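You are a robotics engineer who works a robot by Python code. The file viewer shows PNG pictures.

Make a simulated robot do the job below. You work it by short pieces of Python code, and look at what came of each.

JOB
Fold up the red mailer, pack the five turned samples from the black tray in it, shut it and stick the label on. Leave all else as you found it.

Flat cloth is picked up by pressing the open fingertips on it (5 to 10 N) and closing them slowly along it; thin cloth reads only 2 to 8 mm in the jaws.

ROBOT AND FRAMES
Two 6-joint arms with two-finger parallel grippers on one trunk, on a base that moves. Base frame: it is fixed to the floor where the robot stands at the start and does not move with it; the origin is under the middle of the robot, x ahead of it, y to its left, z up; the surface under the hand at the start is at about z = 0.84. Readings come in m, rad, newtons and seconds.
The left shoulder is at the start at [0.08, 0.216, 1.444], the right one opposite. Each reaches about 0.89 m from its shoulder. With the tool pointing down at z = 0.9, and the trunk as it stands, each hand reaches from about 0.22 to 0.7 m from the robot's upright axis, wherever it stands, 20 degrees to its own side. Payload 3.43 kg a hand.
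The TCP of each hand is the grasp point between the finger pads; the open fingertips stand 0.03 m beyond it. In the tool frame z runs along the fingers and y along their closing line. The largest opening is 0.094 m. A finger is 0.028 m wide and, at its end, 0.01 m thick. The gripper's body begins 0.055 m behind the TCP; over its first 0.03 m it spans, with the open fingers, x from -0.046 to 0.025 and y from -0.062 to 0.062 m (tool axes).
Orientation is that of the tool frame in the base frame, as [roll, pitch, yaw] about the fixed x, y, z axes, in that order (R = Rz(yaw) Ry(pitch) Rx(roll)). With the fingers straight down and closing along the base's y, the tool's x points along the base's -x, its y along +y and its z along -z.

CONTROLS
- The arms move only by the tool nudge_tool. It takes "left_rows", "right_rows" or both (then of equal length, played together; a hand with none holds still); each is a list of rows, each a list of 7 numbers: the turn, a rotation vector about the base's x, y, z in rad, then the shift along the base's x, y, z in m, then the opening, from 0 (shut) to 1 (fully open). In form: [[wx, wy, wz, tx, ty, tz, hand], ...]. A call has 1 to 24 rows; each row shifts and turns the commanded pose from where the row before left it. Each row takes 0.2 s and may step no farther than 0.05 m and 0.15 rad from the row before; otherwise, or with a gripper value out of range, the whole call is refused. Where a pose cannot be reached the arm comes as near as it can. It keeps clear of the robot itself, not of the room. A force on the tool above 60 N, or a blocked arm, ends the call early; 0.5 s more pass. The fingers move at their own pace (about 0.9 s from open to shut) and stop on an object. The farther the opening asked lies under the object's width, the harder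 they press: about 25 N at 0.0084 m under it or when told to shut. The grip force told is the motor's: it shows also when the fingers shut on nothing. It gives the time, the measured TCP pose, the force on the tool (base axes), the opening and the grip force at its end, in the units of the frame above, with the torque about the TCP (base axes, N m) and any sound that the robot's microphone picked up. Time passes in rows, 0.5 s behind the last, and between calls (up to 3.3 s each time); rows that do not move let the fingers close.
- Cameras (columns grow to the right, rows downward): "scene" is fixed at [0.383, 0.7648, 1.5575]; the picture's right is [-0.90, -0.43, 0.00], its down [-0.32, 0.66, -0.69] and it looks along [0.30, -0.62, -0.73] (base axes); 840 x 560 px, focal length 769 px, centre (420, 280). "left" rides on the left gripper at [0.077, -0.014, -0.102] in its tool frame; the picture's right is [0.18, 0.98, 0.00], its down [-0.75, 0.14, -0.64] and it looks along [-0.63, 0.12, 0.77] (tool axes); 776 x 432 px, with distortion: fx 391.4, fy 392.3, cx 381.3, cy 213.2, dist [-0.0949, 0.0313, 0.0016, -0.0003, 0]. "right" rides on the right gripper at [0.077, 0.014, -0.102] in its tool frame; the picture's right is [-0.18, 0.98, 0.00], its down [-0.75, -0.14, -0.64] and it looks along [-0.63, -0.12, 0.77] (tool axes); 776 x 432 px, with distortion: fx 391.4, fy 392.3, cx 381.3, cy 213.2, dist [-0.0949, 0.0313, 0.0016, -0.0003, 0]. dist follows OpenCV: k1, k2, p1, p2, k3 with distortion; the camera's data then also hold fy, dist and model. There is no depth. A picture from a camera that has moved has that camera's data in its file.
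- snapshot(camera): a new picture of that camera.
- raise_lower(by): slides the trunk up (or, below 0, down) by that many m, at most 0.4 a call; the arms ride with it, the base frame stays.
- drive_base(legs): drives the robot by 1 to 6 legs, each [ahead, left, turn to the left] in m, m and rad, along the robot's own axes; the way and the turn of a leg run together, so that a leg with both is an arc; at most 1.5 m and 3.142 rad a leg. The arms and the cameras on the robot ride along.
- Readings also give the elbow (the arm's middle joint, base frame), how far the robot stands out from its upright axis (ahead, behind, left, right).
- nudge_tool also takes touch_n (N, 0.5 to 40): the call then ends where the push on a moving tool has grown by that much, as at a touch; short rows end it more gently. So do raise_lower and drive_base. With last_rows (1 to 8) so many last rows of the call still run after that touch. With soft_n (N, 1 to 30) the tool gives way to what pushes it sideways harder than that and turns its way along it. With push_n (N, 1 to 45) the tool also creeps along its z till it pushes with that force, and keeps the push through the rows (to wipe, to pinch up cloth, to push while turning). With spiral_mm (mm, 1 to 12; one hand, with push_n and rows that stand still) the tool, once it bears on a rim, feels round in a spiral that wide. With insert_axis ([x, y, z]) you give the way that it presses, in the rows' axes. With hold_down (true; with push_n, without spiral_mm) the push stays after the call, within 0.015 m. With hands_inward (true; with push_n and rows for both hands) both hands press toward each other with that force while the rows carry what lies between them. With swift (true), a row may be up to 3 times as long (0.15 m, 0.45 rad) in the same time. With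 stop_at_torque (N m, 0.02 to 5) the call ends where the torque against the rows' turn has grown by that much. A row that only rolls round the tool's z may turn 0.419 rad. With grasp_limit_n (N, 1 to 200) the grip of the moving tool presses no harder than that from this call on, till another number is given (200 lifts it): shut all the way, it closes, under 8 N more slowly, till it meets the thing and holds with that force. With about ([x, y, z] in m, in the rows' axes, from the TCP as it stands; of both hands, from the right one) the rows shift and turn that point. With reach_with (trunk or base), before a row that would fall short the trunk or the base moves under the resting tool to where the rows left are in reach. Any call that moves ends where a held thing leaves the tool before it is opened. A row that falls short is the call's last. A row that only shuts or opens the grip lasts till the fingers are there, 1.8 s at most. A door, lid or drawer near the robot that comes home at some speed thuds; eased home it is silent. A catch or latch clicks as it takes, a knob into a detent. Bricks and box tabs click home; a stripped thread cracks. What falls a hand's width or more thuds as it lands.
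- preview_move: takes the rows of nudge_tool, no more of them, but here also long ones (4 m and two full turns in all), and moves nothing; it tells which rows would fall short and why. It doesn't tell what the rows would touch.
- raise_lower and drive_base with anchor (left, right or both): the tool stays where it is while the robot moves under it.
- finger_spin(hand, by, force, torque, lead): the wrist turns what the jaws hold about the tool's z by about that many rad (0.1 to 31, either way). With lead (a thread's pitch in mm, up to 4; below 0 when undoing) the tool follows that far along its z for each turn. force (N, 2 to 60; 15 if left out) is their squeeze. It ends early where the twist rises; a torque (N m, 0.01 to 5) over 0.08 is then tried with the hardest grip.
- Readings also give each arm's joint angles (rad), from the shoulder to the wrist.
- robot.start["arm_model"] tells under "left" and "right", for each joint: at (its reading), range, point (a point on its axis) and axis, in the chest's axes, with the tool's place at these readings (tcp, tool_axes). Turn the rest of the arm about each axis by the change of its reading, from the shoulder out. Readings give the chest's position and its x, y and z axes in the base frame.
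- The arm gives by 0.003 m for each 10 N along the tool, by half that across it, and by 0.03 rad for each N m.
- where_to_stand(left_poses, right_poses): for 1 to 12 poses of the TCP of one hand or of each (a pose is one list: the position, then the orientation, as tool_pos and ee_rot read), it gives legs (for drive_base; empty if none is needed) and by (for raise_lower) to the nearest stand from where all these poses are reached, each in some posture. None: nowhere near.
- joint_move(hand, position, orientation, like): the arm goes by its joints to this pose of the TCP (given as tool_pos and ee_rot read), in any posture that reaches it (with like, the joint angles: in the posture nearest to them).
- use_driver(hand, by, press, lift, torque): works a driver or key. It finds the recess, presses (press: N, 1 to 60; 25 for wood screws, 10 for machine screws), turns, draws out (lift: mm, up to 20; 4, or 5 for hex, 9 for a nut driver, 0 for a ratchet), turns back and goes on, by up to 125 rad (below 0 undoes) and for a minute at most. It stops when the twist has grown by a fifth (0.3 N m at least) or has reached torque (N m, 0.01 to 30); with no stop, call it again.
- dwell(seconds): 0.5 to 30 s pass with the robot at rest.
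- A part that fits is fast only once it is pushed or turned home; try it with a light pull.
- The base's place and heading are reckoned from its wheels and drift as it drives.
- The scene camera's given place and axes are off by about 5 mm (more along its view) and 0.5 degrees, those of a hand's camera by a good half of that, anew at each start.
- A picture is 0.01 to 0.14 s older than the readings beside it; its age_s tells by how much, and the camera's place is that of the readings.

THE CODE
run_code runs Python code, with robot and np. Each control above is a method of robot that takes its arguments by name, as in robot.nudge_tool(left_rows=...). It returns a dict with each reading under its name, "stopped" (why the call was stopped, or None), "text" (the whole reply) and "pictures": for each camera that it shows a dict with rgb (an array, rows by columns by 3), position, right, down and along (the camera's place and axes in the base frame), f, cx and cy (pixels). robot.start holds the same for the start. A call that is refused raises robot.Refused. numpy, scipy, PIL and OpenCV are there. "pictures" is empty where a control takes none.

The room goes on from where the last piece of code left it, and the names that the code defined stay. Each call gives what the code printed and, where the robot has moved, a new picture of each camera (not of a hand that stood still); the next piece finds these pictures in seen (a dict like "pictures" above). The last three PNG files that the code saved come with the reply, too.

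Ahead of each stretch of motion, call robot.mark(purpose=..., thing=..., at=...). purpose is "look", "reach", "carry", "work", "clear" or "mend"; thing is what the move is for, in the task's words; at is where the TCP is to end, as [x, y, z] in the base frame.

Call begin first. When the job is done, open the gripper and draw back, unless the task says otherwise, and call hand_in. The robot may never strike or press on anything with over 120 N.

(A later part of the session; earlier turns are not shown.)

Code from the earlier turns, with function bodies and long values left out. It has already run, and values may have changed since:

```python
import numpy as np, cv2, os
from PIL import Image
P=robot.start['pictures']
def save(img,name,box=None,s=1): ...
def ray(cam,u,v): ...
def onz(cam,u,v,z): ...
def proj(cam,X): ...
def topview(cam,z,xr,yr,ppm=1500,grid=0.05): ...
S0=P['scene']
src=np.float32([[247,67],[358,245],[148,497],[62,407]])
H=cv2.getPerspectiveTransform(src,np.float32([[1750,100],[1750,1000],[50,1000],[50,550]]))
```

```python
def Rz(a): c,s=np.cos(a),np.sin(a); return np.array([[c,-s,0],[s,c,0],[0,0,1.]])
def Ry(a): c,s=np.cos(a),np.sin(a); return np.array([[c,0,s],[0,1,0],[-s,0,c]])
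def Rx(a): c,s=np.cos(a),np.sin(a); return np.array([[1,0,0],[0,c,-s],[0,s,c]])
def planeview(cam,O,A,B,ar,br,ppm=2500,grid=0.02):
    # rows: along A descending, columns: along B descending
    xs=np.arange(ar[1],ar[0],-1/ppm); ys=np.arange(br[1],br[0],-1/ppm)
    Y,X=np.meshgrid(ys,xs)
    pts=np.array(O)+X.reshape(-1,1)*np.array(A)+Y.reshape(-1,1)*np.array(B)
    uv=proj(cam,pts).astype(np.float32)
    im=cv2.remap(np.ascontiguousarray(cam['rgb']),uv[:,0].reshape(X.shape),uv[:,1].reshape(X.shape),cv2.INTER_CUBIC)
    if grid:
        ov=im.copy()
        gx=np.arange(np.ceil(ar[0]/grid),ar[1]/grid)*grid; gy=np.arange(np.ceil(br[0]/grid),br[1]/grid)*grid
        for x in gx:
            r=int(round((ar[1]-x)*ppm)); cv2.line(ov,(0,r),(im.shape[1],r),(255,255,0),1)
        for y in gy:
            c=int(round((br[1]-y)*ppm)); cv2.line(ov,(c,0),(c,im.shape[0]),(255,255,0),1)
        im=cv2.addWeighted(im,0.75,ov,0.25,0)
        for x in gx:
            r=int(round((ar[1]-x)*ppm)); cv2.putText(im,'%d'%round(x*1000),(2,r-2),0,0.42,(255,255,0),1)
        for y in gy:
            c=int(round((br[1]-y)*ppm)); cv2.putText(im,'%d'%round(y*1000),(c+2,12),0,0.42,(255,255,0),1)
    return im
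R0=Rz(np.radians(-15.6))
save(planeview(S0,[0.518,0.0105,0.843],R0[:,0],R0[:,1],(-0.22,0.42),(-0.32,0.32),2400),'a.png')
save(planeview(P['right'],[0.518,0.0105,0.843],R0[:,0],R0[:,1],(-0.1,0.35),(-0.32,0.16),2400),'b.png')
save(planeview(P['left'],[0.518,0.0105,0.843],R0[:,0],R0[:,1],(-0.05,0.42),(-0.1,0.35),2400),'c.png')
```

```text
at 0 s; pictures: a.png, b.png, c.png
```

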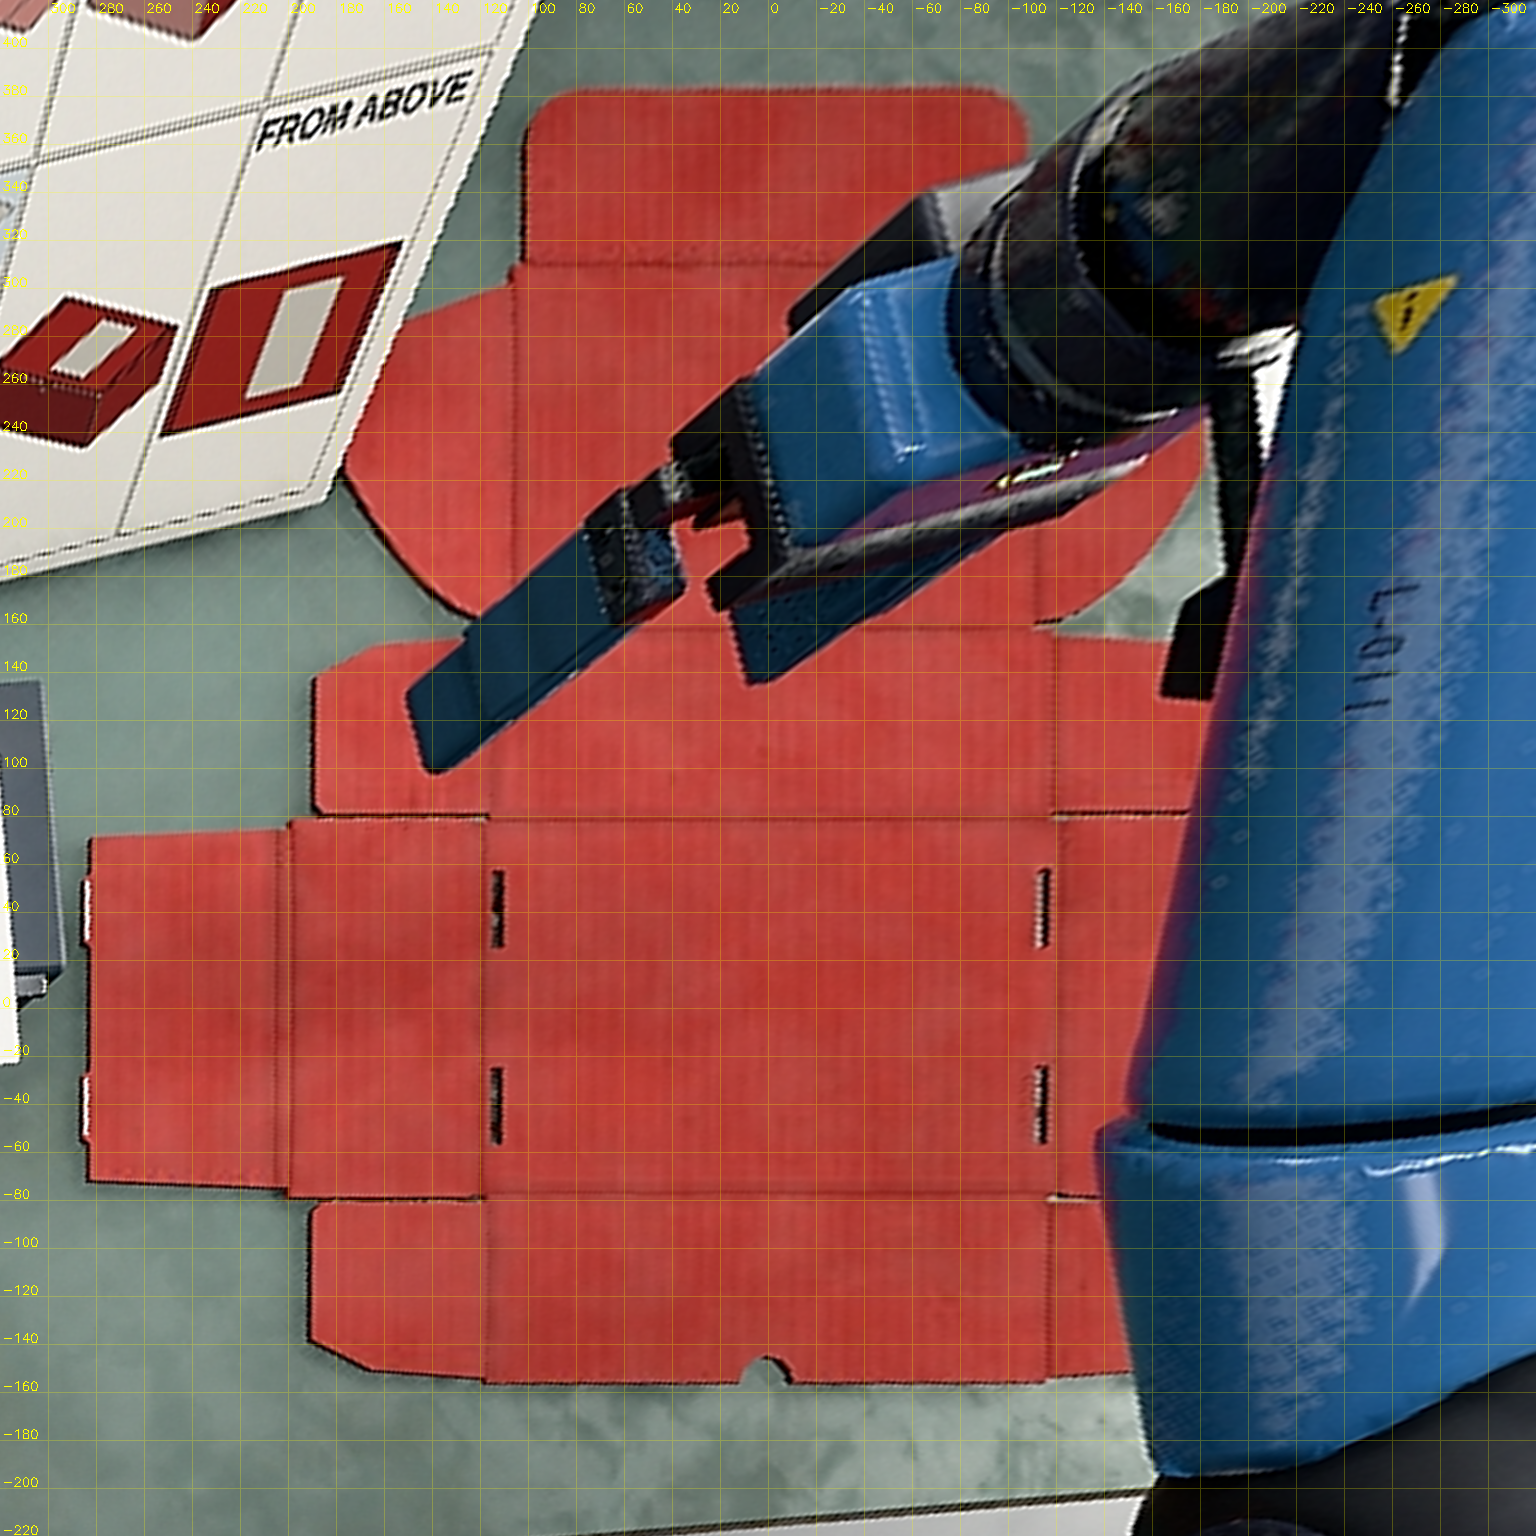

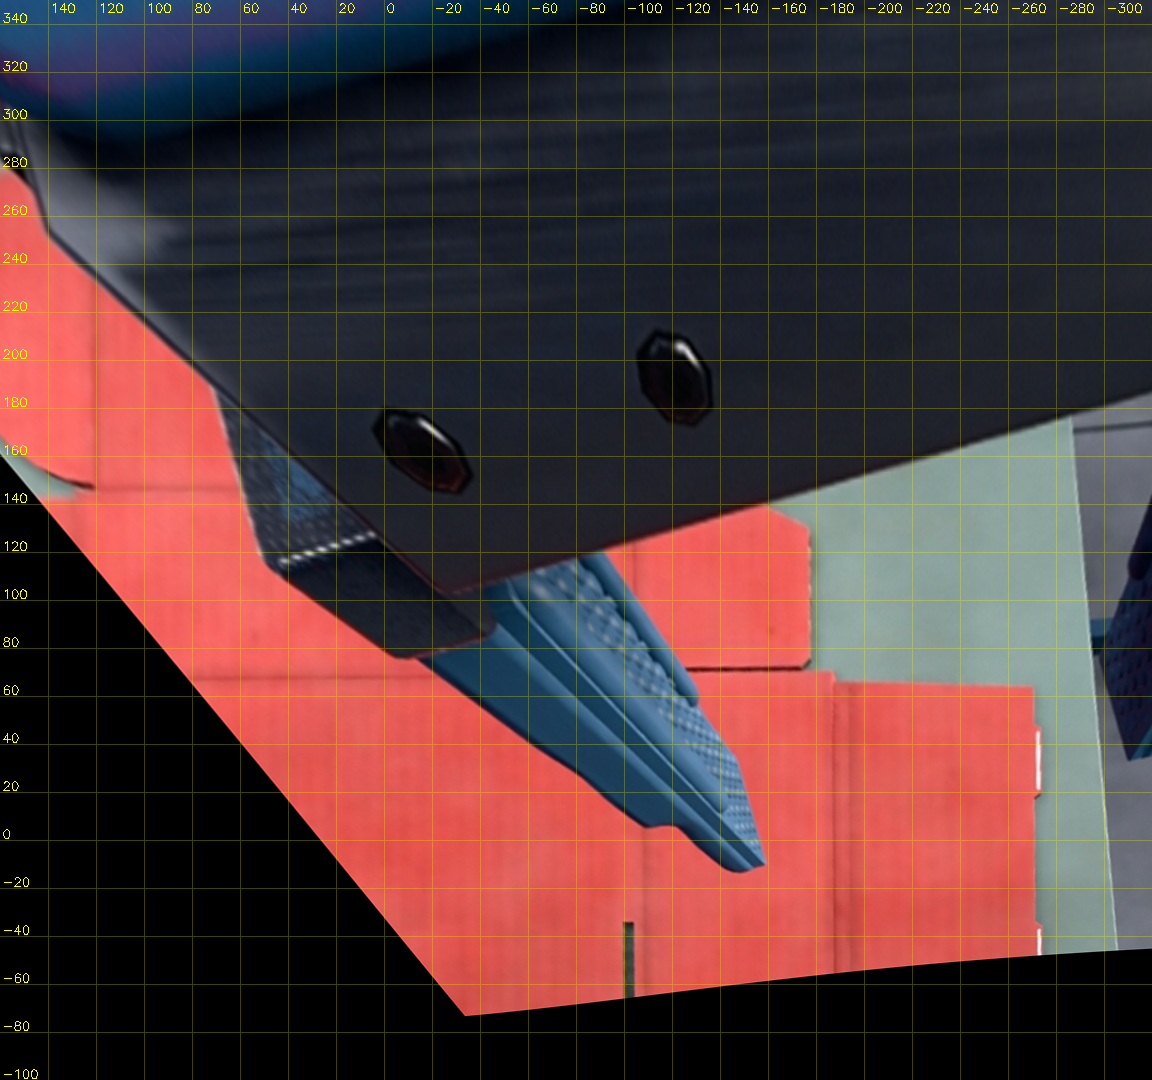

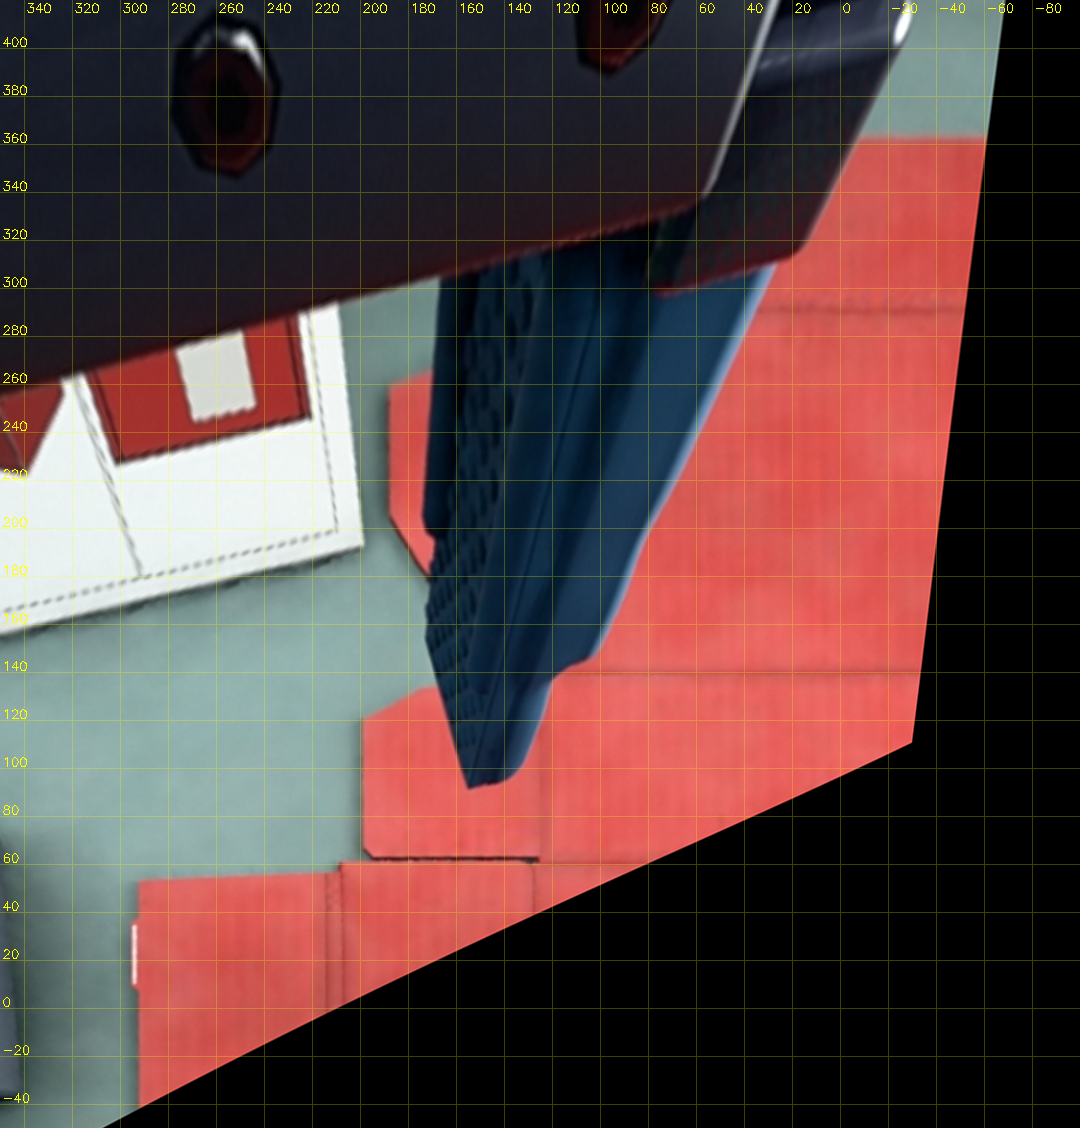

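```python
from scipy.spatial.transform import Rotation as Rot
from scipy.optimize import least_squares
def rpy(e): return Rz(e[2])@Ry(e[1])@Rx(e[0])
st=robot.start
def tool(r,h): return np.array(r[h+'_tool_pos'],float),rpy(r[h+'_ee_rot'])
def crops(img,pts,half=14,s=10,cols=6,marks=None):
    tiles=[]
    for i,(u,v) in enumerate(pts):
        u0,v0=int(round(u))-half,int(round(v))-half
        t=np.array(Image.fromarray(img).crop((u0,v0,u0+2*half,v0+2*half)).resize((2*half*s,2*half*s),Image.BICUBIC))
        c=(int((u-u0+0.5)*s),int((v-v0+0.5)*s))
        cv2.drawMarker(t,c,(0,255,0),cv2.MARKER_CROSS,14,1)
        cv2.putText(t,'%d: %.1f,%.1f'%(i,u,v),(2,14),0,0.5,(255,255,0),1)
        cv2.rectangle(t,(0,0),(t.shape[1]-1,t.shape[0]-1),(255,255,255),1)
        tiles.append(t)
    while len(tiles)%cols: tiles.append(np.zeros_like(tiles[0]))
    return np.vstack([np.hstack(tiles[i:i+cols]) for i in range(0,len(tiles),cols)])
ims=[]
for h in ['left','right']:
    p,R=tool(st,h); o=st[h+'_opening']/2
    pts=np.array([[x,y,0.03] for y in(-o,o) for x in (0.014,-0.014)])@R.T+p
    uv=proj(P[h],pts); print(h,uv.round(1))
    ims.append(crops(P[h]['rgb'],uv,half=24,s=7,cols=4))
    print(R.T@(P[h]['position']-p), R.T@P[h]['right'],R.T@P[h]['down'],R.T@P[h]['along'])
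save(np.vstack(ims),'a.png')
p,R=tool(st,'left'); o=0.047
pts=np.array([[x,y,0.03] for y in(-o-0.01,-o,o,o+0.01) for x in (0.014,-0.014)])@R.T+p
im=cv2.resize(S0['rgb'][100:290,390:540],None,fx=7,fy=7,interpolation=cv2.INTER_CUBIC)
for u,v in proj(S0,pts): cv2.drawMarker(im,(int((u-390+.5)*7),int((v-100+.5)*7)),(0,255,0),0,14,1)
save(im,'b.png')
import inspect
print([m for m in dir(robot) if not m.startswith('_')])
```

```text
left [[253.9 101.3]
 [254.8 166.1]
 [503.4 143.3]
 [479.  199.7]]
[ 0.07910991 -0.0135149  -0.10090728] [ 0.1846206   0.98280283 -0.00387884] [-0.75259807  0.13878463 -0.64376847] [-0.63220346  0.12181062  0.76522388]
right [[254.2 141.8]
 [279.1 198.5]
 [502.7  99.1]
 [502.6 164.3]]
[ 0.07789122  0.01488739 -0.10119394] [-1.84982428e-01  9.82690379e-01  6.00295437e-04] [-0.75331607 -0.14158491 -0.64215773] [-0.63102966 -0.11918626  0.76655151]
['Refused', 'start']
at 0 s; pictures: a.png, b.png
```

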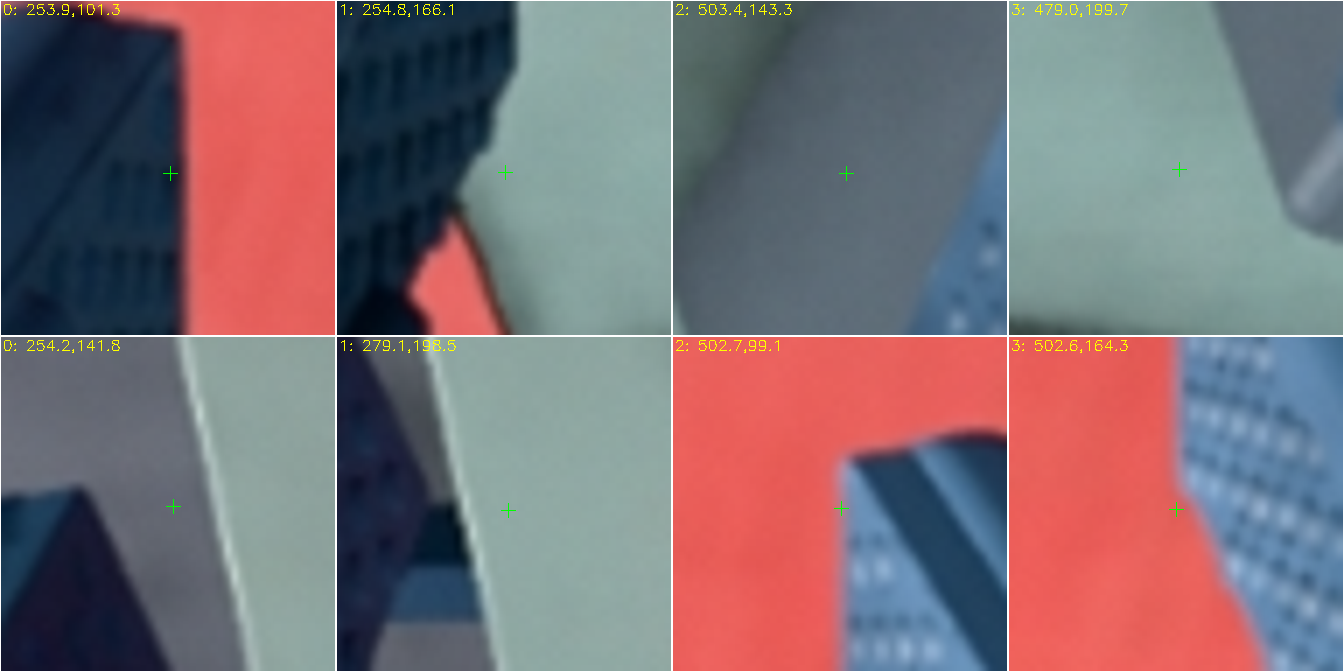

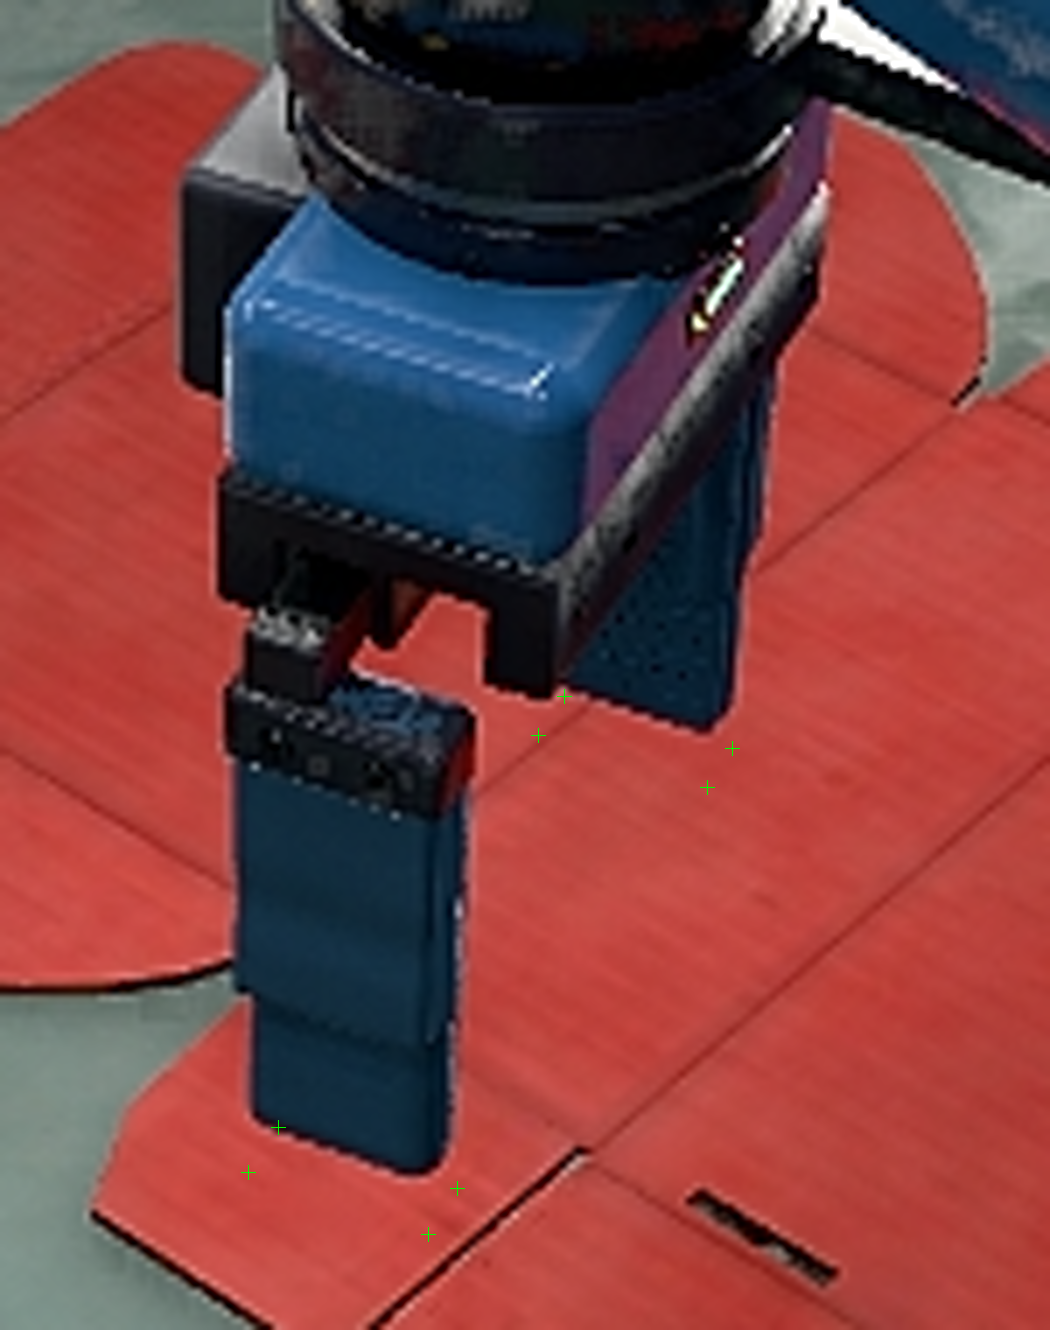

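```python
from scipy.ndimage import map_coordinates, gaussian_filter
NOM={}
for h,sg in (('left',1),('right',-1)):
    r_=np.array([0.1846*sg,0.9828,0]); d_=np.array([-0.7533,0.1415*sg,-0.6423]); a_=np.cross(r_,d_)
    U,_,Vt=np.linalg.svd(np.stack([r_,d_,a_],1)); NOM[h]=U@Vt
CAL={'scene':np.zeros(6),'left':np.zeros(6),'right':np.zeros(6)}
def corr(cam,e):
    Rc=np.stack([cam['right'],cam['down'],cam['along']],1)
    U,_,Vt=np.linalg.svd(Rc); Rc=U@Vt
    c=dict(cam); c['position']=np.array(cam['position'])+Rc@e[:3]
    Rn=Rc@Rot.from_rotvec(e[3:]).as_matrix()
    c['right'],c['down'],c['along']=Rn[:,0],Rn[:,1],Rn[:,2]; return c
DIM=dict(a=78.5,b=119,s1=199,s2=206,s3=282.5,xf=156.5,ye=190,xl=158,xt=310,xe=383,yt=104,yw=108,ywe=180,yec=117,i0=75,i1=72,sy0=110.5,sy1=115,sx0=25,sx1=57,ao=78.5)
def segs(D):
    L=[]
    def add(p,q,t): L.append((np.array(p,float),np.array(q,float),t))
    a,b=D['a'],D['b']
    add((a,-110),(a,110),'c'); add((-a,-110),(-a,110),'c'); add((D['xl'],-100),(D['xl'],100),'c'); add((D['xt'],-95),(D['xt'],95),'c')
    add((D['xe'],-85),(D['xe'],85),(1,0))
    for s in (1,-1):
        add((-D['xf'],16*s),(-D['xf'],112*s),(-1,0))
        add((-20,b*s),(20,b*s),'c'); add((-70,D['s1']*s),(70,D['s1']*s),'c')
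        add((-20,D['s3']*s),(20,D['s3']*s),(0,s))
        add((315,D['yt']*s),(360,D['yt']*s),(0,s)); add((168,D['yw']*s),(295,D['yw']*s),'c'); add((232,D['ywe']*s),(275,D['ywe']*s),(0,s))
        for t in (1,-1):
            add((89*t,D['ye']*s),(132*t,D['ye']*s),(0,s)); add((86*t,D['yec']*s),(150*t,D['yec']*s),'c')
            add((D['i0']*t,210*s),(D['i1']*t,279*s),(t,0)); add((60*t,D['s3']*s),(69*t,D['s3']*s),(0,s))
            add((28*t,(D['sy0']+D['sy1'])/2*s),(54*t,(D['sy0']+D['sy1'])/2*s),'s')
    return L
def b2w(pose,pts):  # pose x,y,z,yaw ; pts mm
    pts=np.atleast_2d(np.array(pts,float))
    if pts.shape[1]==2: pts=np.c_[pts,np.zeros(len(pts))]
    return pts/1000@Rz(pose[3]).T+np.array(pose[:3])
def measure(cam,pose,D,win=4,step=6):
    img=cam['rgb'].astype(float); red=gaussian_filter(img[...,0]-img[...,1],0.6); lum=gaussian_filter(img[...,0],0.6)
    Hh,W=red.shape; out=[]
    ts=np.arange(-win-3,win+3.01,0.25)
    for k,(p,q,t) in enumerate(segs(D)):
        n=max(2,int(np.linalg.norm(q-p)/step))
        for f in np.linspace(0,1,n):
            m=p+(q-p)*f; d=(q-p)/np.linalg.norm(q-p)
            uv=proj(cam,b2w(pose,[m,m+d]))
            if not(10<uv[0,0]<W-10 and 10<uv[0,1]<Hh-10): continue
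            tg=uv[1]-uv[0]; tg/=np.linalg.norm(tg); nr=np.array([-tg[1],tg[0]])
            if t not in('c','s'):
                o=proj(cam,b2w(pose,[m+np.array(t)]))[0]-uv[0]
                if o@nr<0: nr=-nr
            def prof(I): return np.mean([map_coordinates(I,(uv[0][None]+j*tg+ts[:,None]*nr)[:,::-1].T,order=1) for j in(-2,-1,0,1,2)],0)
            pr=prof(red)
            if t in('c','s'):
                if min(pr[0],pr[-1])<70 or (t=='c' and pr.min()<55): continue
                pl=prof(lum) if t=='c' else pr
                if t=='s':
                    w=np.clip(min(pl[0],pl[-1])*0.8-pl,0,None)
                    if w.max()<20: continue
                    x=(w*ts).sum()/w.sum()
                else:
                    g=(pl[:-20]+pl[20:])/2-pl[10:-10]; i=g.argmax()
                    if g[i]<4 or i in(0,len(g)-1): continue
                    x=ts[10+i]
            else:
                if pr[:4].mean()<70 or pr[-4:].mean()>15 or prof(lum)[-3:].mean()<70: continue
                lv=pr[:4].mean()*0.5; i=np.argmax(pr<lv); x=ts[i-1]+0.25*(pr[i-1]-lv)/(pr[i-1]-pr[i])
            out.append((k,f,uv[0]+x*nr,nr))
    return out
FING={'left':np.array([[255.6,81.0],[256.0,150.5],[531,130],[502,189]]),'right':np.array([[241,139.3],[268,196.5],[503.3,91.8],[503,159.5]])}
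views=[dict(name='scene',cam=P['scene'],off=(0,0)),dict(name='left',cam=P['left'],off=(-17.5,8.5)),dict(name='right',cam=P['right'],off=(-10.5,10))]
for v in views:
    pose=np.r_[np.array([0.518,0.0105,0.843])+R0@np.array([*v['off'],0])/1000,np.radians(-15.6)]
    v['obs']=measure(v['cam'],pose,DIM); print(v['name'],len(v['obs']))
TOOL0={h:tool(st,h) for h in('left','right')}
keys=list(DIM); DIM0=dict(DIM)
extra=[]  # extra residual functions
def unpack(x):
    return dict(scene=x[0:6],left=x[6:12],right=x[12:18]),x[18:22],x[22:25],dict(zip(keys,x[25:25+len(keys)]))
def resid(x,split=False):
    C,pose,fg,D=unpack(x); S=segs(D); r=[]
    for v in views:
        cam=corr(v['cam'],C[v['name']])
        pts=np.array([S[k][0]+(S[k][1]-S[k][0])*f for k,f,_,_ in v['obs']])
        uv=proj(cam,b2w(pose,pts))
        r.append(((uv-np.array([o[2] for o in v['obs']]))*np.array([o[3] for o in v['obs']])).sum(1)/1.0)
    for h in('left','right'):
        cam0=P[h]; Rc=np.stack([cam0['right'],cam0['down'],cam0['along']],1); R=Rc@NOM[h].T
        p=cam0['position']-R@np.array([0.0775,-0.0143 if h=='left' else 0.0143,-0.1015])
        pts=np.array([[xx*fg[0],yy*fg[1],fg[2]] for yy in(-1,1) for xx in (1,-1)])@R.T+p
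        r.append((proj(corr(cam0,C[h]),pts)-FING[h]).ravel()/0.8)
    for f in extra: r.append(f(C,pose,fg,D))
    r.append(C['scene']/np.array([.005,.005,.01,.009,.009,.009]))
    for h in('left','right'): r.append(C[h]/np.array([.003,.003,.006,.005,.005,.005]))
    r.append((fg-np.array([0.014,0.047,0.03]))/np.array([.0007,.0007,.002]))
    r.append([(pose[2]-0.843)/0.005]); r.append([(D[k]-DIM0[k])/3 for k in keys])
    return r if split else np.concatenate(r)
X=np.r_[np.zeros(18),0.508,0.0227,0.843,np.radians(-15.6),0.014,0.047,0.03,[DIM[k] for k in keys]]
def solve(n=2):
    global X,CAL,POSE,FG,DIM
    for it in range(n):
        s=least_squares(resid,X,loss='soft_l1',x_scale=np.r_[np.full(25,.001),np.ones(len(keys))]); X=s.x
        CAL,POSE,FG,DIM=unpack(X)
        if it<n-1:
            for v in views: v['obs']=measure(corr(v['cam'],CAL[v['name']]),POSE,DIM,win=3)
    np.set_printoptions(suppress=True,linewidth=150,precision=4)
    print({k:(v*1000).round(1) for k,v in CAL.items()}); print(POSE,np.degrees(POSE[3]),FG); print({k:round(v,1) for k,v in DIM.items()})
    print([round(float(np.sqrt(np.mean(np.square(q)))),2) for q in resid(X,True)])
    print('sd pose',np.sqrt(np.diag(np.linalg.inv(s.jac.T@s.jac)))[18:25])
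solve(3)
```

```text
scene 321
left 88
right 94
{'scene': array([  2.9,   0.1,  -4. , -12.9,  -5.9,  -2.7]), 'left': array([ -3.5,   0.8,  12.9, -12.2,  -1. ,  -1. ]), 'right': array([ 3.3,  0.5,  6.3,  0.5, -4. ,  1.5])}
[ 0.5162  0.0237  0.8392 -0.2679] -15.350268701533585 [0.0134 0.0472 0.0291]
{'a': np.float64(77.1), 'b': np.float64(118.5), 's1': np.float64(196.9), 's2': np.float64(206.0), 's3': np.float64(280.2), 'xf': np.float64(155.8), 'ye': np.float64(188.0), 'xl': np.float64(155.7), 'xt': np.float64(306.2), 'xe': np.float64(377.9), 'yt': np.float64(102.9), 'yw': np.float64(106.8), 'ywe': np.float64(176.3), 'yec': np.float64(115.0), 'i0': np.float64(73.9), 'i1': np.float64(71.2), 'sy0': np.float64(109.6), 'sy1': np.float64(114.1), 'sx0': np.float64(25.0), 'sx1': np.float64(57.0), 'ao': np.float64(78.5)}
[0.37, 0.3, 0.34, 0.51, 0.58, 0.72, 1.42, 0.72, 0.57, 0.76, 0.68]
sd pose [0.0012 0.0004 0.0025 0.0018 0.0002 0.0007 0.0018]
at 0 s; pictures: none, as the robot has not moved
```

```python
def camtool(cam0,h):
    Rc=np.stack([cam0['right'],cam0['down'],cam0['along']],1); R=Rc@NOM[h].T
    p=cam0['position']-R@np.array([0.0775,-0.0143 if h=='left' else 0.0143,-0.1015]); return p,R
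p,R=camtool(P['right'],'right')
save(planeview(corr(P['right'],CAL['right']),p+R[:,0]*0.0135,R[:,2],R[:,1],(-0.07,0.04),(0.03,0.09),9000,0.005),'a.png')
AM=st['arm_model']
def fk(h,q,chest=None,allp=False):
    m=AM[h]; Rm=np.eye(3); t=np.zeros(3); pts=[]
    for i in range(7):
        ax=np.array(m['axis'][i],float); pt=np.array(m['point'][i])
        pts.append(Rm@pt+t)
        if np.linalg.norm(ax)<.5: continue
        Ri=Rot.from_rotvec(ax/np.linalg.norm(ax)*(q[i]-m['at'][i])).as_matrix()
        t=t+Rm@(pt-Ri@pt); Rm=Rm@Ri
    p=Rm@np.array(m['tcp'])+t; R=Rm@np.array(m['tool_axes']).T
    c,Rc=chest if chest is not None else CHEST
    if allp: return Rc@p+c,Rc@R,np.array(pts)@Rc.T+c
    return Rc@p+c,Rc@R
CHEST=(np.array(st['chest position']),np.eye(3))
def ik(h,p,R,q0,chest=None):
    rg=np.array(AM[h]['range']); idx=[0,1,3,4,5,6]
    def f(x):
        q=np.zeros(7); q[idx]=x; pp,RR=fk(h,q,chest)
        return np.r_[pp-p,0.2*Rot.from_matrix(RR@R.T).as_rotvec()]
    x0=np.clip(np.array(q0)[idx],rg[idx,0]+1e-4,rg[idx,1]-1e-4)
    s=least_squares(f,x0,bounds=(rg[idx,0],rg[idx,1])); q=np.zeros(7); q[idx]=s.x
    return q,np.linalg.norm(s.fun)
for h in('left','right'): print(fk(h,st[h+'_joint angles'])[0],st[h+'_tool_pos'])
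r=robot.preview_move(left_rows=[[0,0,-0.268,-0.07,-0.15,-0.165,0]])
print(r['text'])
```

```text
[0.5962 0.225  1.0405] [0.5966, 0.2246, 1.0404]
[ 0.4457 -0.2067  0.9522] [0.4457, -0.2062, 0.9514]
every row is in reach
at 0 s; pictures: scene, a.png
```

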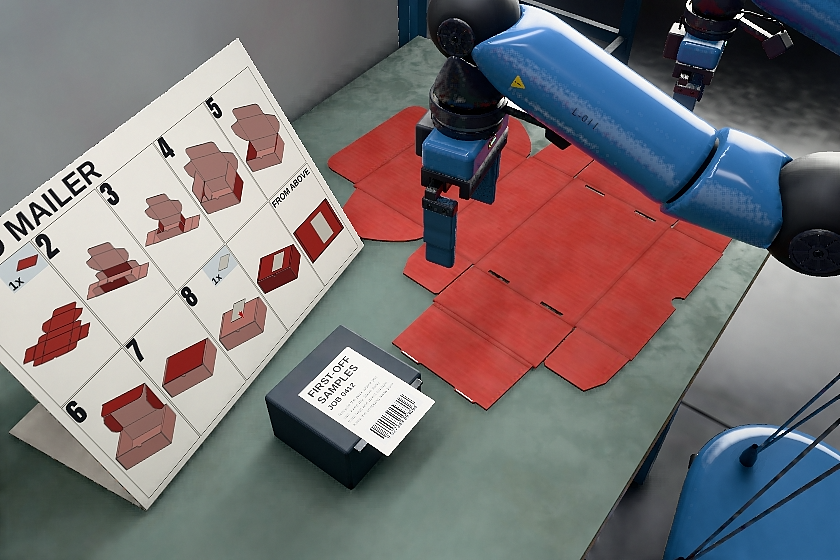

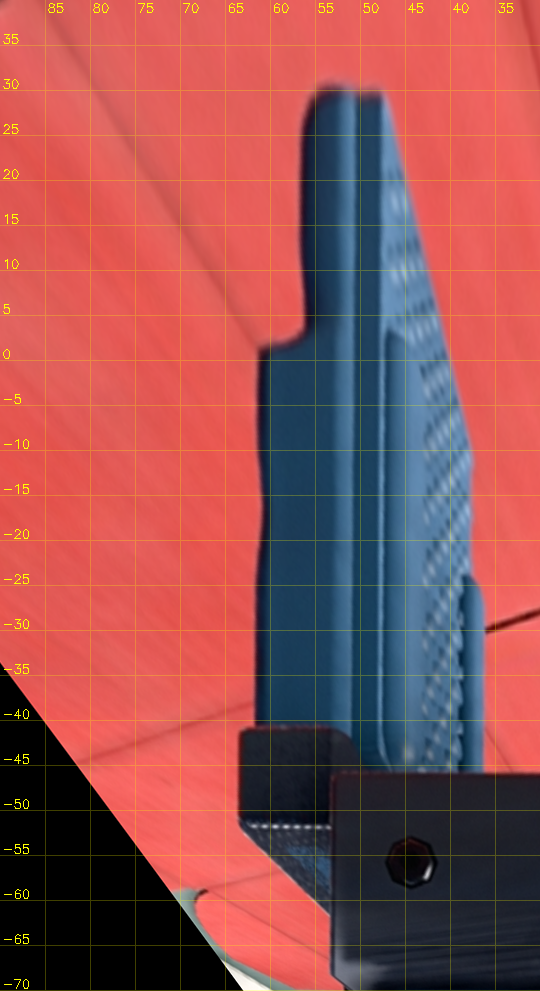

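```python
from scipy.spatial.transform import Slerp
from scipy.interpolate import PchipInterpolator
LAST=dict(st); LOG=[]; OPEN={'left':1.0,'right':1.0}
BOX=np.array([POSE[0],POSE[1],POSE[2]-0.0025,POSE[3]])   # origin on the table under the floor's middle
def B(x,y,z): return b2w(BOX,[[x,y,z]])[0]
def toB(p): return (np.array(p)-BOX[:3])@Rz(BOX[3])*1000
RD=np.diag([-1.,1,-1])
def ori(yaw=0,lean=(0,0)):
    # yaw (deg) about the vertical from the default; lean: deg that the hand's top leans toward +X, +Y of the box
    w=np.radians([-lean[1],lean[0],0])
    return Rz(BOX[3])@Rot.from_rotvec(w).as_matrix()@Rz(np.radians(yaw))@RD
def at(pB,R,pt=(0,0,30)):  # TCP pose that puts tool point pt (mm) at box point pB (mm)
    return B(*pB)-R@np.array(pt,float)/1000,R
def cur(h): return tool(LAST,h)
def tip(h,pt=(0,0,30)):
    p,R=cur(h); return toB(p+R@np.array(pt,float)/1000)
def dense(h,wps,start=None):
    p0,Rr=start if start is not None else cur(h)
    ps=[p0]+[w[0] for w in wps]; Rs=[Rr]+[w[1] for w in wps]; os_=[OPEN[h]]
    for w in wps: os_.append(w[2] if len(w)>2 else os_[-1])
    d=[max(np.linalg.norm(ps[i+1]-ps[i]),0.3*Rot.from_matrix(Rs[i+1]@Rs[i].T).magnitude(),1e-4) for i in range(len(wps))]
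    s=np.r_[0,np.cumsum(d)]
    return s,PchipInterpolator(s,np.array(ps)),Slerp(s,Rot.from_matrix(np.array(Rs))),np.array(os_,float)
def ease(n):
    w=np.ones(n)
    if n>=4: w[0]=w[-1]=0.5
    if n>=8: w[0]=w[-1]=0.35; w[1]=w[-2]=0.75
    return np.r_[0,np.cumsum(w)]/w.sum()
def plan(left=None,right=None,step=0.035,n=None,start={}):
    D={h:dense(h,w,start.get(h)) for h,w in(('left',left),('right',right)) if w}
    if n is None:
        L=max(d[0][-1] for d in D.values()); n=max(1,int(np.ceil(L/step)))
        n+=2 if n>=6 else (1 if n>=3 else 0)
    out={}
    for h,(s,fp,fr,os_) in D.items():
        t=np.clip(ease(n)*s[-1],0,s[-1]); p=fp(t); R=fr(t); o=np.interp(t,s,os_)
        out[h+'_rows']=[[*map(float,(R[i+1]*R[i].inv()).as_rotvec()),*map(float,p[i+1]-p[i]),float(np.clip(o[i+1],0,1))] for i in range(n)]
    return out
def report(r,hands=('left','right')):
    print('stopped:',r.get('stopped'),'| clock',r.get('clock'))
    for h in hands:
        p,R=cur(h); Rb=Rz(BOX[3]).T
        print(h,'tipB',tip(h).round(1),'zB',(Rb@R[:,2]).round(3),'yB',(Rb@R[:,1]).round(3),'F_B',(Rb@np.array(r[h+'_force'])).round(1),'T_B',(Rb@np.array(r[h+'_ft_torque'])).round(2),'open',r[h+'_opening'],'grip',r[h+'_finger_force'])
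    for l in r['text'].split('\n'):
        if not l.startswith(('clock','left_tool','right_tool','left_ee','right_ee','left_force:','right_force:','left_ft','right_ft','left_open','right_open','left_finger','right_finger','left_joint','right_joint','left_elbow','right_elbow','trunk travel','robot x','stands out','chest ')): print('  >',l)
def took(r,quiet=False):
    global LAST,CHEST
    LAST=r; LOG.append(r); CHEST=(np.array(r['chest position']),np.array(r['chest axes']).T)
    if not quiet: report(r)
    return r
def run(rows,quiet=False,**kw):
    n=len(next(iter(rows.values())))
    for i in range(0,n,24):
        part={k:v[i:i+24] for k,v in rows.items()}
        r=took(robot.nudge_tool(**part,**kw),quiet=True)
        for k,v in part.items(): OPEN[k[:-5]]=v[-1][6]
        if r.get('stopped'): break
    if not quiet: report(r)
    return r
def prev(rows):
    n=len(next(iter(rows.values())))
    if n>24:
        m=int(np.ceil(n/24)); new={}
        for k,v in rows.items():
            new[k]=[]
            for i in range(0,n,m):
                g=np.array(v[i:i+m]); Rr=Rot.identity()
                for w in g: Rr=Rot.from_rotvec(w[:3])*Rr
                new[k].append([*map(float,Rr.as_rotvec()),*map(float,g[:,3:6].sum(0)),float(g[-1,6])])
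        rows=new
    print('preview:',robot.preview_move(**rows)['text'])
def mark(purpose,thing,p): robot.mark(purpose=purpose,thing=thing,at=[round(float(x),4) for x in p])
for h in('left','right'): print(camtool(P[h],h)[0],cur(h)[0])
RL=ori(0); RR=ori(90,(-2.8,0))
print(Rz(BOX[3]).T@RR)
wl=[at((30,90,80),RL),at((5,58,18),RL)]
# the near finger is the one at tool -y or +y?
sgn=-np.sign((Rz(BOX[3]).T@RR[:,1])[0]); print('near finger sign',sgn)
wr=[at((-150,-120,60),ori(70,(-2,0)),(0,47*sgn,30)),at((-164,-75,14),RR,(0,47*sgn,30))]
rows=plan(wl,wr); print(len(rows['left_rows'])); prev(rows)
prev(plan([at((5,58,2),RL)],[at((-164,-75,14),RR,(0,47*sgn,30)),at((-45,-75,60),RR,(0,47*sgn,30))],n=6))
```

```text
[0.5951 0.2258 1.04  ] [0.5966 0.2246 1.0404]
[ 0.4453 -0.2057  0.9511] [ 0.4457 -0.2062  0.9514]
[[-0.     -0.9988  0.0488]
 [-1.      0.     -0.    ]
 [-0.     -0.0488 -0.9988]]
near finger sign 1.0
14
preview: every row is in reach
preview: every row is in reach
at 0 s; pictures: scene
```

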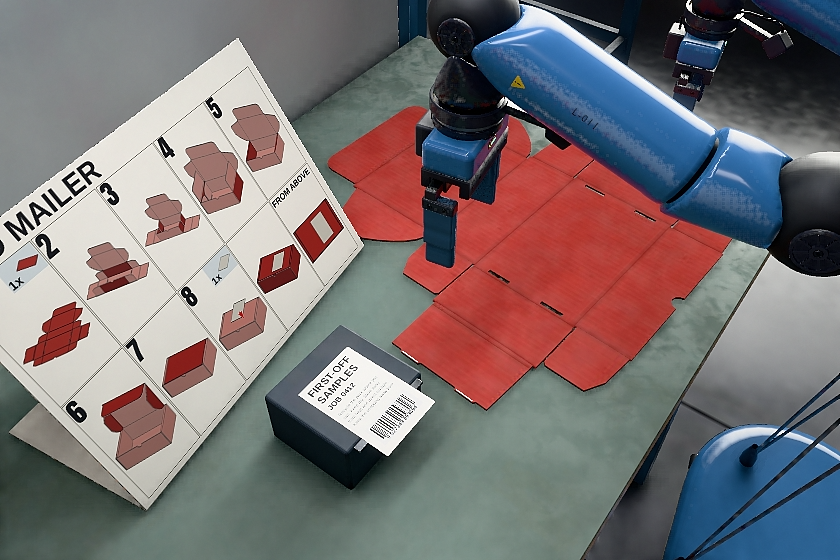

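```python
mark('reach','red mailer: floor panel and front wall edge',wr[-1][0])
r=run(rows)
for h,w in(('left',wl),('right',wr)):
    print(h,'target',w[-1][0],'read',cur(h)[0],'cam',camtool(r['pictures'][h],h)[0],'fk',fk(h,r[h+'_joint angles'])[0])
print(r['text'])
```

```text
stopped: None | clock 3.3
left tipB [ 4.7 56.4 16.5] zB [ 0.001  0.001 -1.   ] yB [0.005 1.    0.001] F_B [0.1 0.  0.6] T_B [ 0.   -0.01  0.  ] open 0.0941 grip 0.0
right tipB [-116.3  -75.4   14.9] zB [ 0.05  -0.002 -0.999] yB [-0.999 -0.004 -0.05 ] F_B [ 0.2  0.5 -0.6] T_B [ 0.01  0.01 -0.01] open 0.0937 grip 0.1
  > left joints allow a turn about the tool's z of: [2.967, -2.967]
  > right joints allow a turn about the tool's z of: [3.665, -2.269]
Traceback (most recent call last):
  File "code9", line 5, in <module>
    print(h,'target',w[-1][0],'read',cur(h)[0],'cam',camtool(r['pictures'][h],h)[0],'fk',fk(h,r[h+'_joint angles'])[0])
                                                             ~~~~~~~~~~~~~^^^
KeyError: 'left'
at 3 s; pictures: scene, right, left
```

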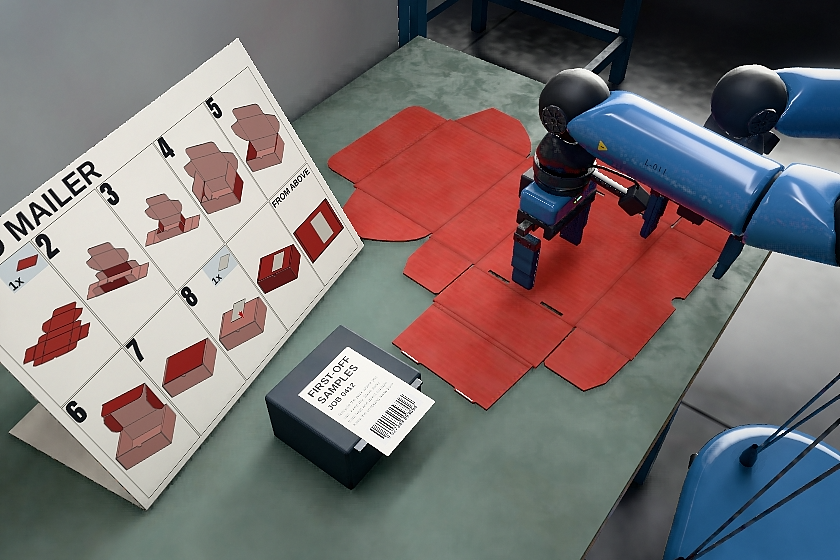

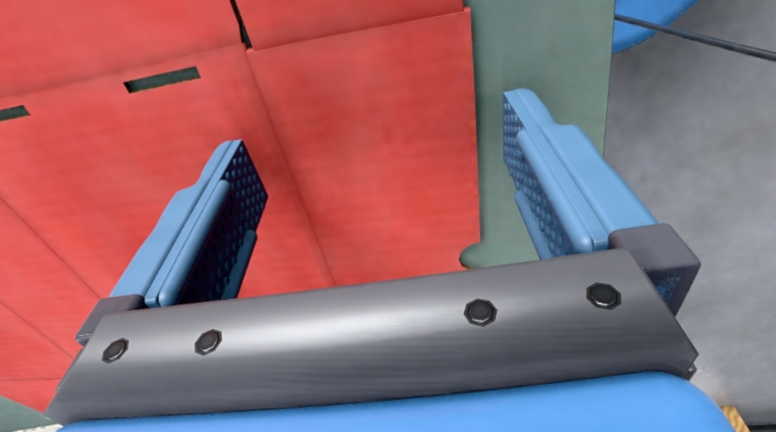

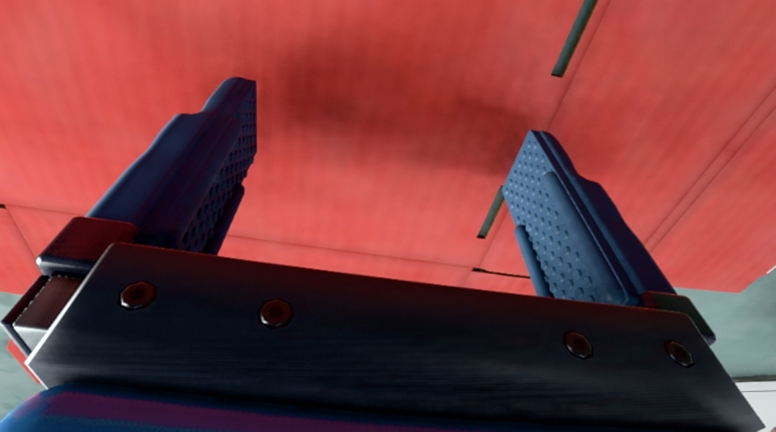

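```python
print(r['pictures'].keys(), seen.keys())
for h,w in(('left',wl),('right',wr)):
    print(h,'target',w[-1][0],'read',cur(h)[0],'cam',camtool(seen[h],h)[0],'fk',fk(h,r[h+'_joint angles'])[0])
for k in('scene','left','right'):
    v=dict(name=k,cam=seen[k]); v['obs']=measure(corr(v['cam'],CAL[k]),POSE,DIM,win=9 if k!='scene' else 3); views.append(v); print(k,len(v['obs']))
solve(3)
def overlay(cam,name,lines,s=2,col=(0,255,255)):
    im=cv2.resize(np.ascontiguousarray(cam['rgb']),None,fx=s,fy=s,interpolation=cv2.INTER_CUBIC); c=corr(cam,CAL[name])
    for p,q in lines:
        uv=proj(c,np.linspace(p,q,12))
        for i in range(11):
            if uv[i,0]>-900 and uv[i+1,0]>-900 and np.abs(uv[i:i+2]).max()<3000:
                cv2.line(im,tuple(((uv[i]+.5)*s*16-8).astype(int)),tuple(((uv[i+1]+.5)*s*16-8).astype(int)),col,1,cv2.LINE_AA,4)
    return im
ln=[b2w(POSE,[p,q]) for p,q,t in segs(DIM)]
save(overlay(seen['right'],'right',ln),'a.png'); save(overlay(seen['left'],'left',ln),'b.png')
print(r['text'])
```

```text
dict_keys([]) dict_keys(['scene', 'right', 'left'])
left target [0.5364 0.0783 0.8847] read [0.5357 0.0768 0.8832] cam [0.5364 0.076  0.8838] fk [0.536  0.0766 0.8841]
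right target [ 0.3821 -0.0172  0.883 ] read [ 0.3827 -0.0178  0.8816] cam [ 0.3829 -0.0181  0.8811] fk [ 0.3818 -0.018   0.8815]
scene 339
left 59
right 87
{'scene': array([ 2.6,  0.2,  8.2, -8.5,  0.2, -9.1]), 'left': array([-2.8,  3.4,  8.3,  1.5, -2.7, -7.1]), 'right': array([ 2.6,  1.7,  3.1, -0.9,  1.9,  1.6])}
[ 0.5139  0.0222  0.8462 -0.2635] -15.097932533216268 [0.0138 0.0483 0.0284]
{'a': np.float64(75.9), 'b': np.float64(117.7), 's1': np.float64(195.1), 's2': np.float64(206.0), 's3': np.float64(277.4), 'xf': np.float64(153.1), 'ye': np.float64(186.7), 'xl': np.float64(153.0), 'xt': np.float64(300.6), 'xe': np.float64(370.7), 'yt': np.float64(101.4), 'yw': np.float64(106.0), 'ywe': np.float64(175.1), 'yec': np.float64(114.4), 'i0': np.float64(71.8), 'i1': np.float64(69.2), 'sy0': np.float64(109.1), 'sy1': np.float64(113.6), 'sx0': np.float64(25.0), 'sx1': np.float64(57.0), 'ao': np.float64(78.5)}
[0.41, 0.73, 0.71, 0.43, 0.93, 0.53, 2.16, 1.41, 0.69, 1.04, 0.51, 1.18, 0.64, 1.46]
sd pose [0.0004 0.0002 0.0022 0.0013 0.0003 0.0003 0.0021]
clock: 3.3
left_tool_pos: [0.5357, 0.0768, 0.8832]
left_ee_rot: [3.141, 0.001, 2.869]
left_force: [0.1, 0.0, 0.6]
left_ft_torque: [0.0, -0.01, 0.0]
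left_opening: 0.0941
left_finger_force: 0.0
left_joint angles: [-0.295, 0.346, 0.0, 1.258, 0.0, -1.602, 0.023]
left_elbow: [0.2304, 0.1707, 1.1127]
right_tool_pos: [0.3827, -0.0178, 0.8816]
right_ee_rot: [-3.092, -0.002, -1.835]
right_force: [0.3, 0.4, -0.6]
right_ft_torque: [0.01, 0.01, -0.01]
right_opening: 0.0937
right_finger_force: 0.1
right_joint angles: [-0.602, -0.005, 0.0, 1.707, -0.038, -1.672, -0.709]
right_elbow: [0.1089, -0.1968, 1.0813]
left joints allow a turn about the tool's z of: [2.967, -2.967]
right joints allow a turn about the tool's z of: [3.665, -2.269]
trunk travel left (down, up): [-0.775, 0.065]
robot x, y, heading: [0.0005, 0.0006, 0.002]
stands out: [0.585, 0.332, 0.305, 0.313]
chest position: [0.0002, -0.0004, 1.4438]
chest axes: [[1.0, 0.0, -0.0003], [0.0, 1.0, -0.0001], [0.0003, 0.0001, 1.0]]
at 3 s; pictures: a.png, b.png
```

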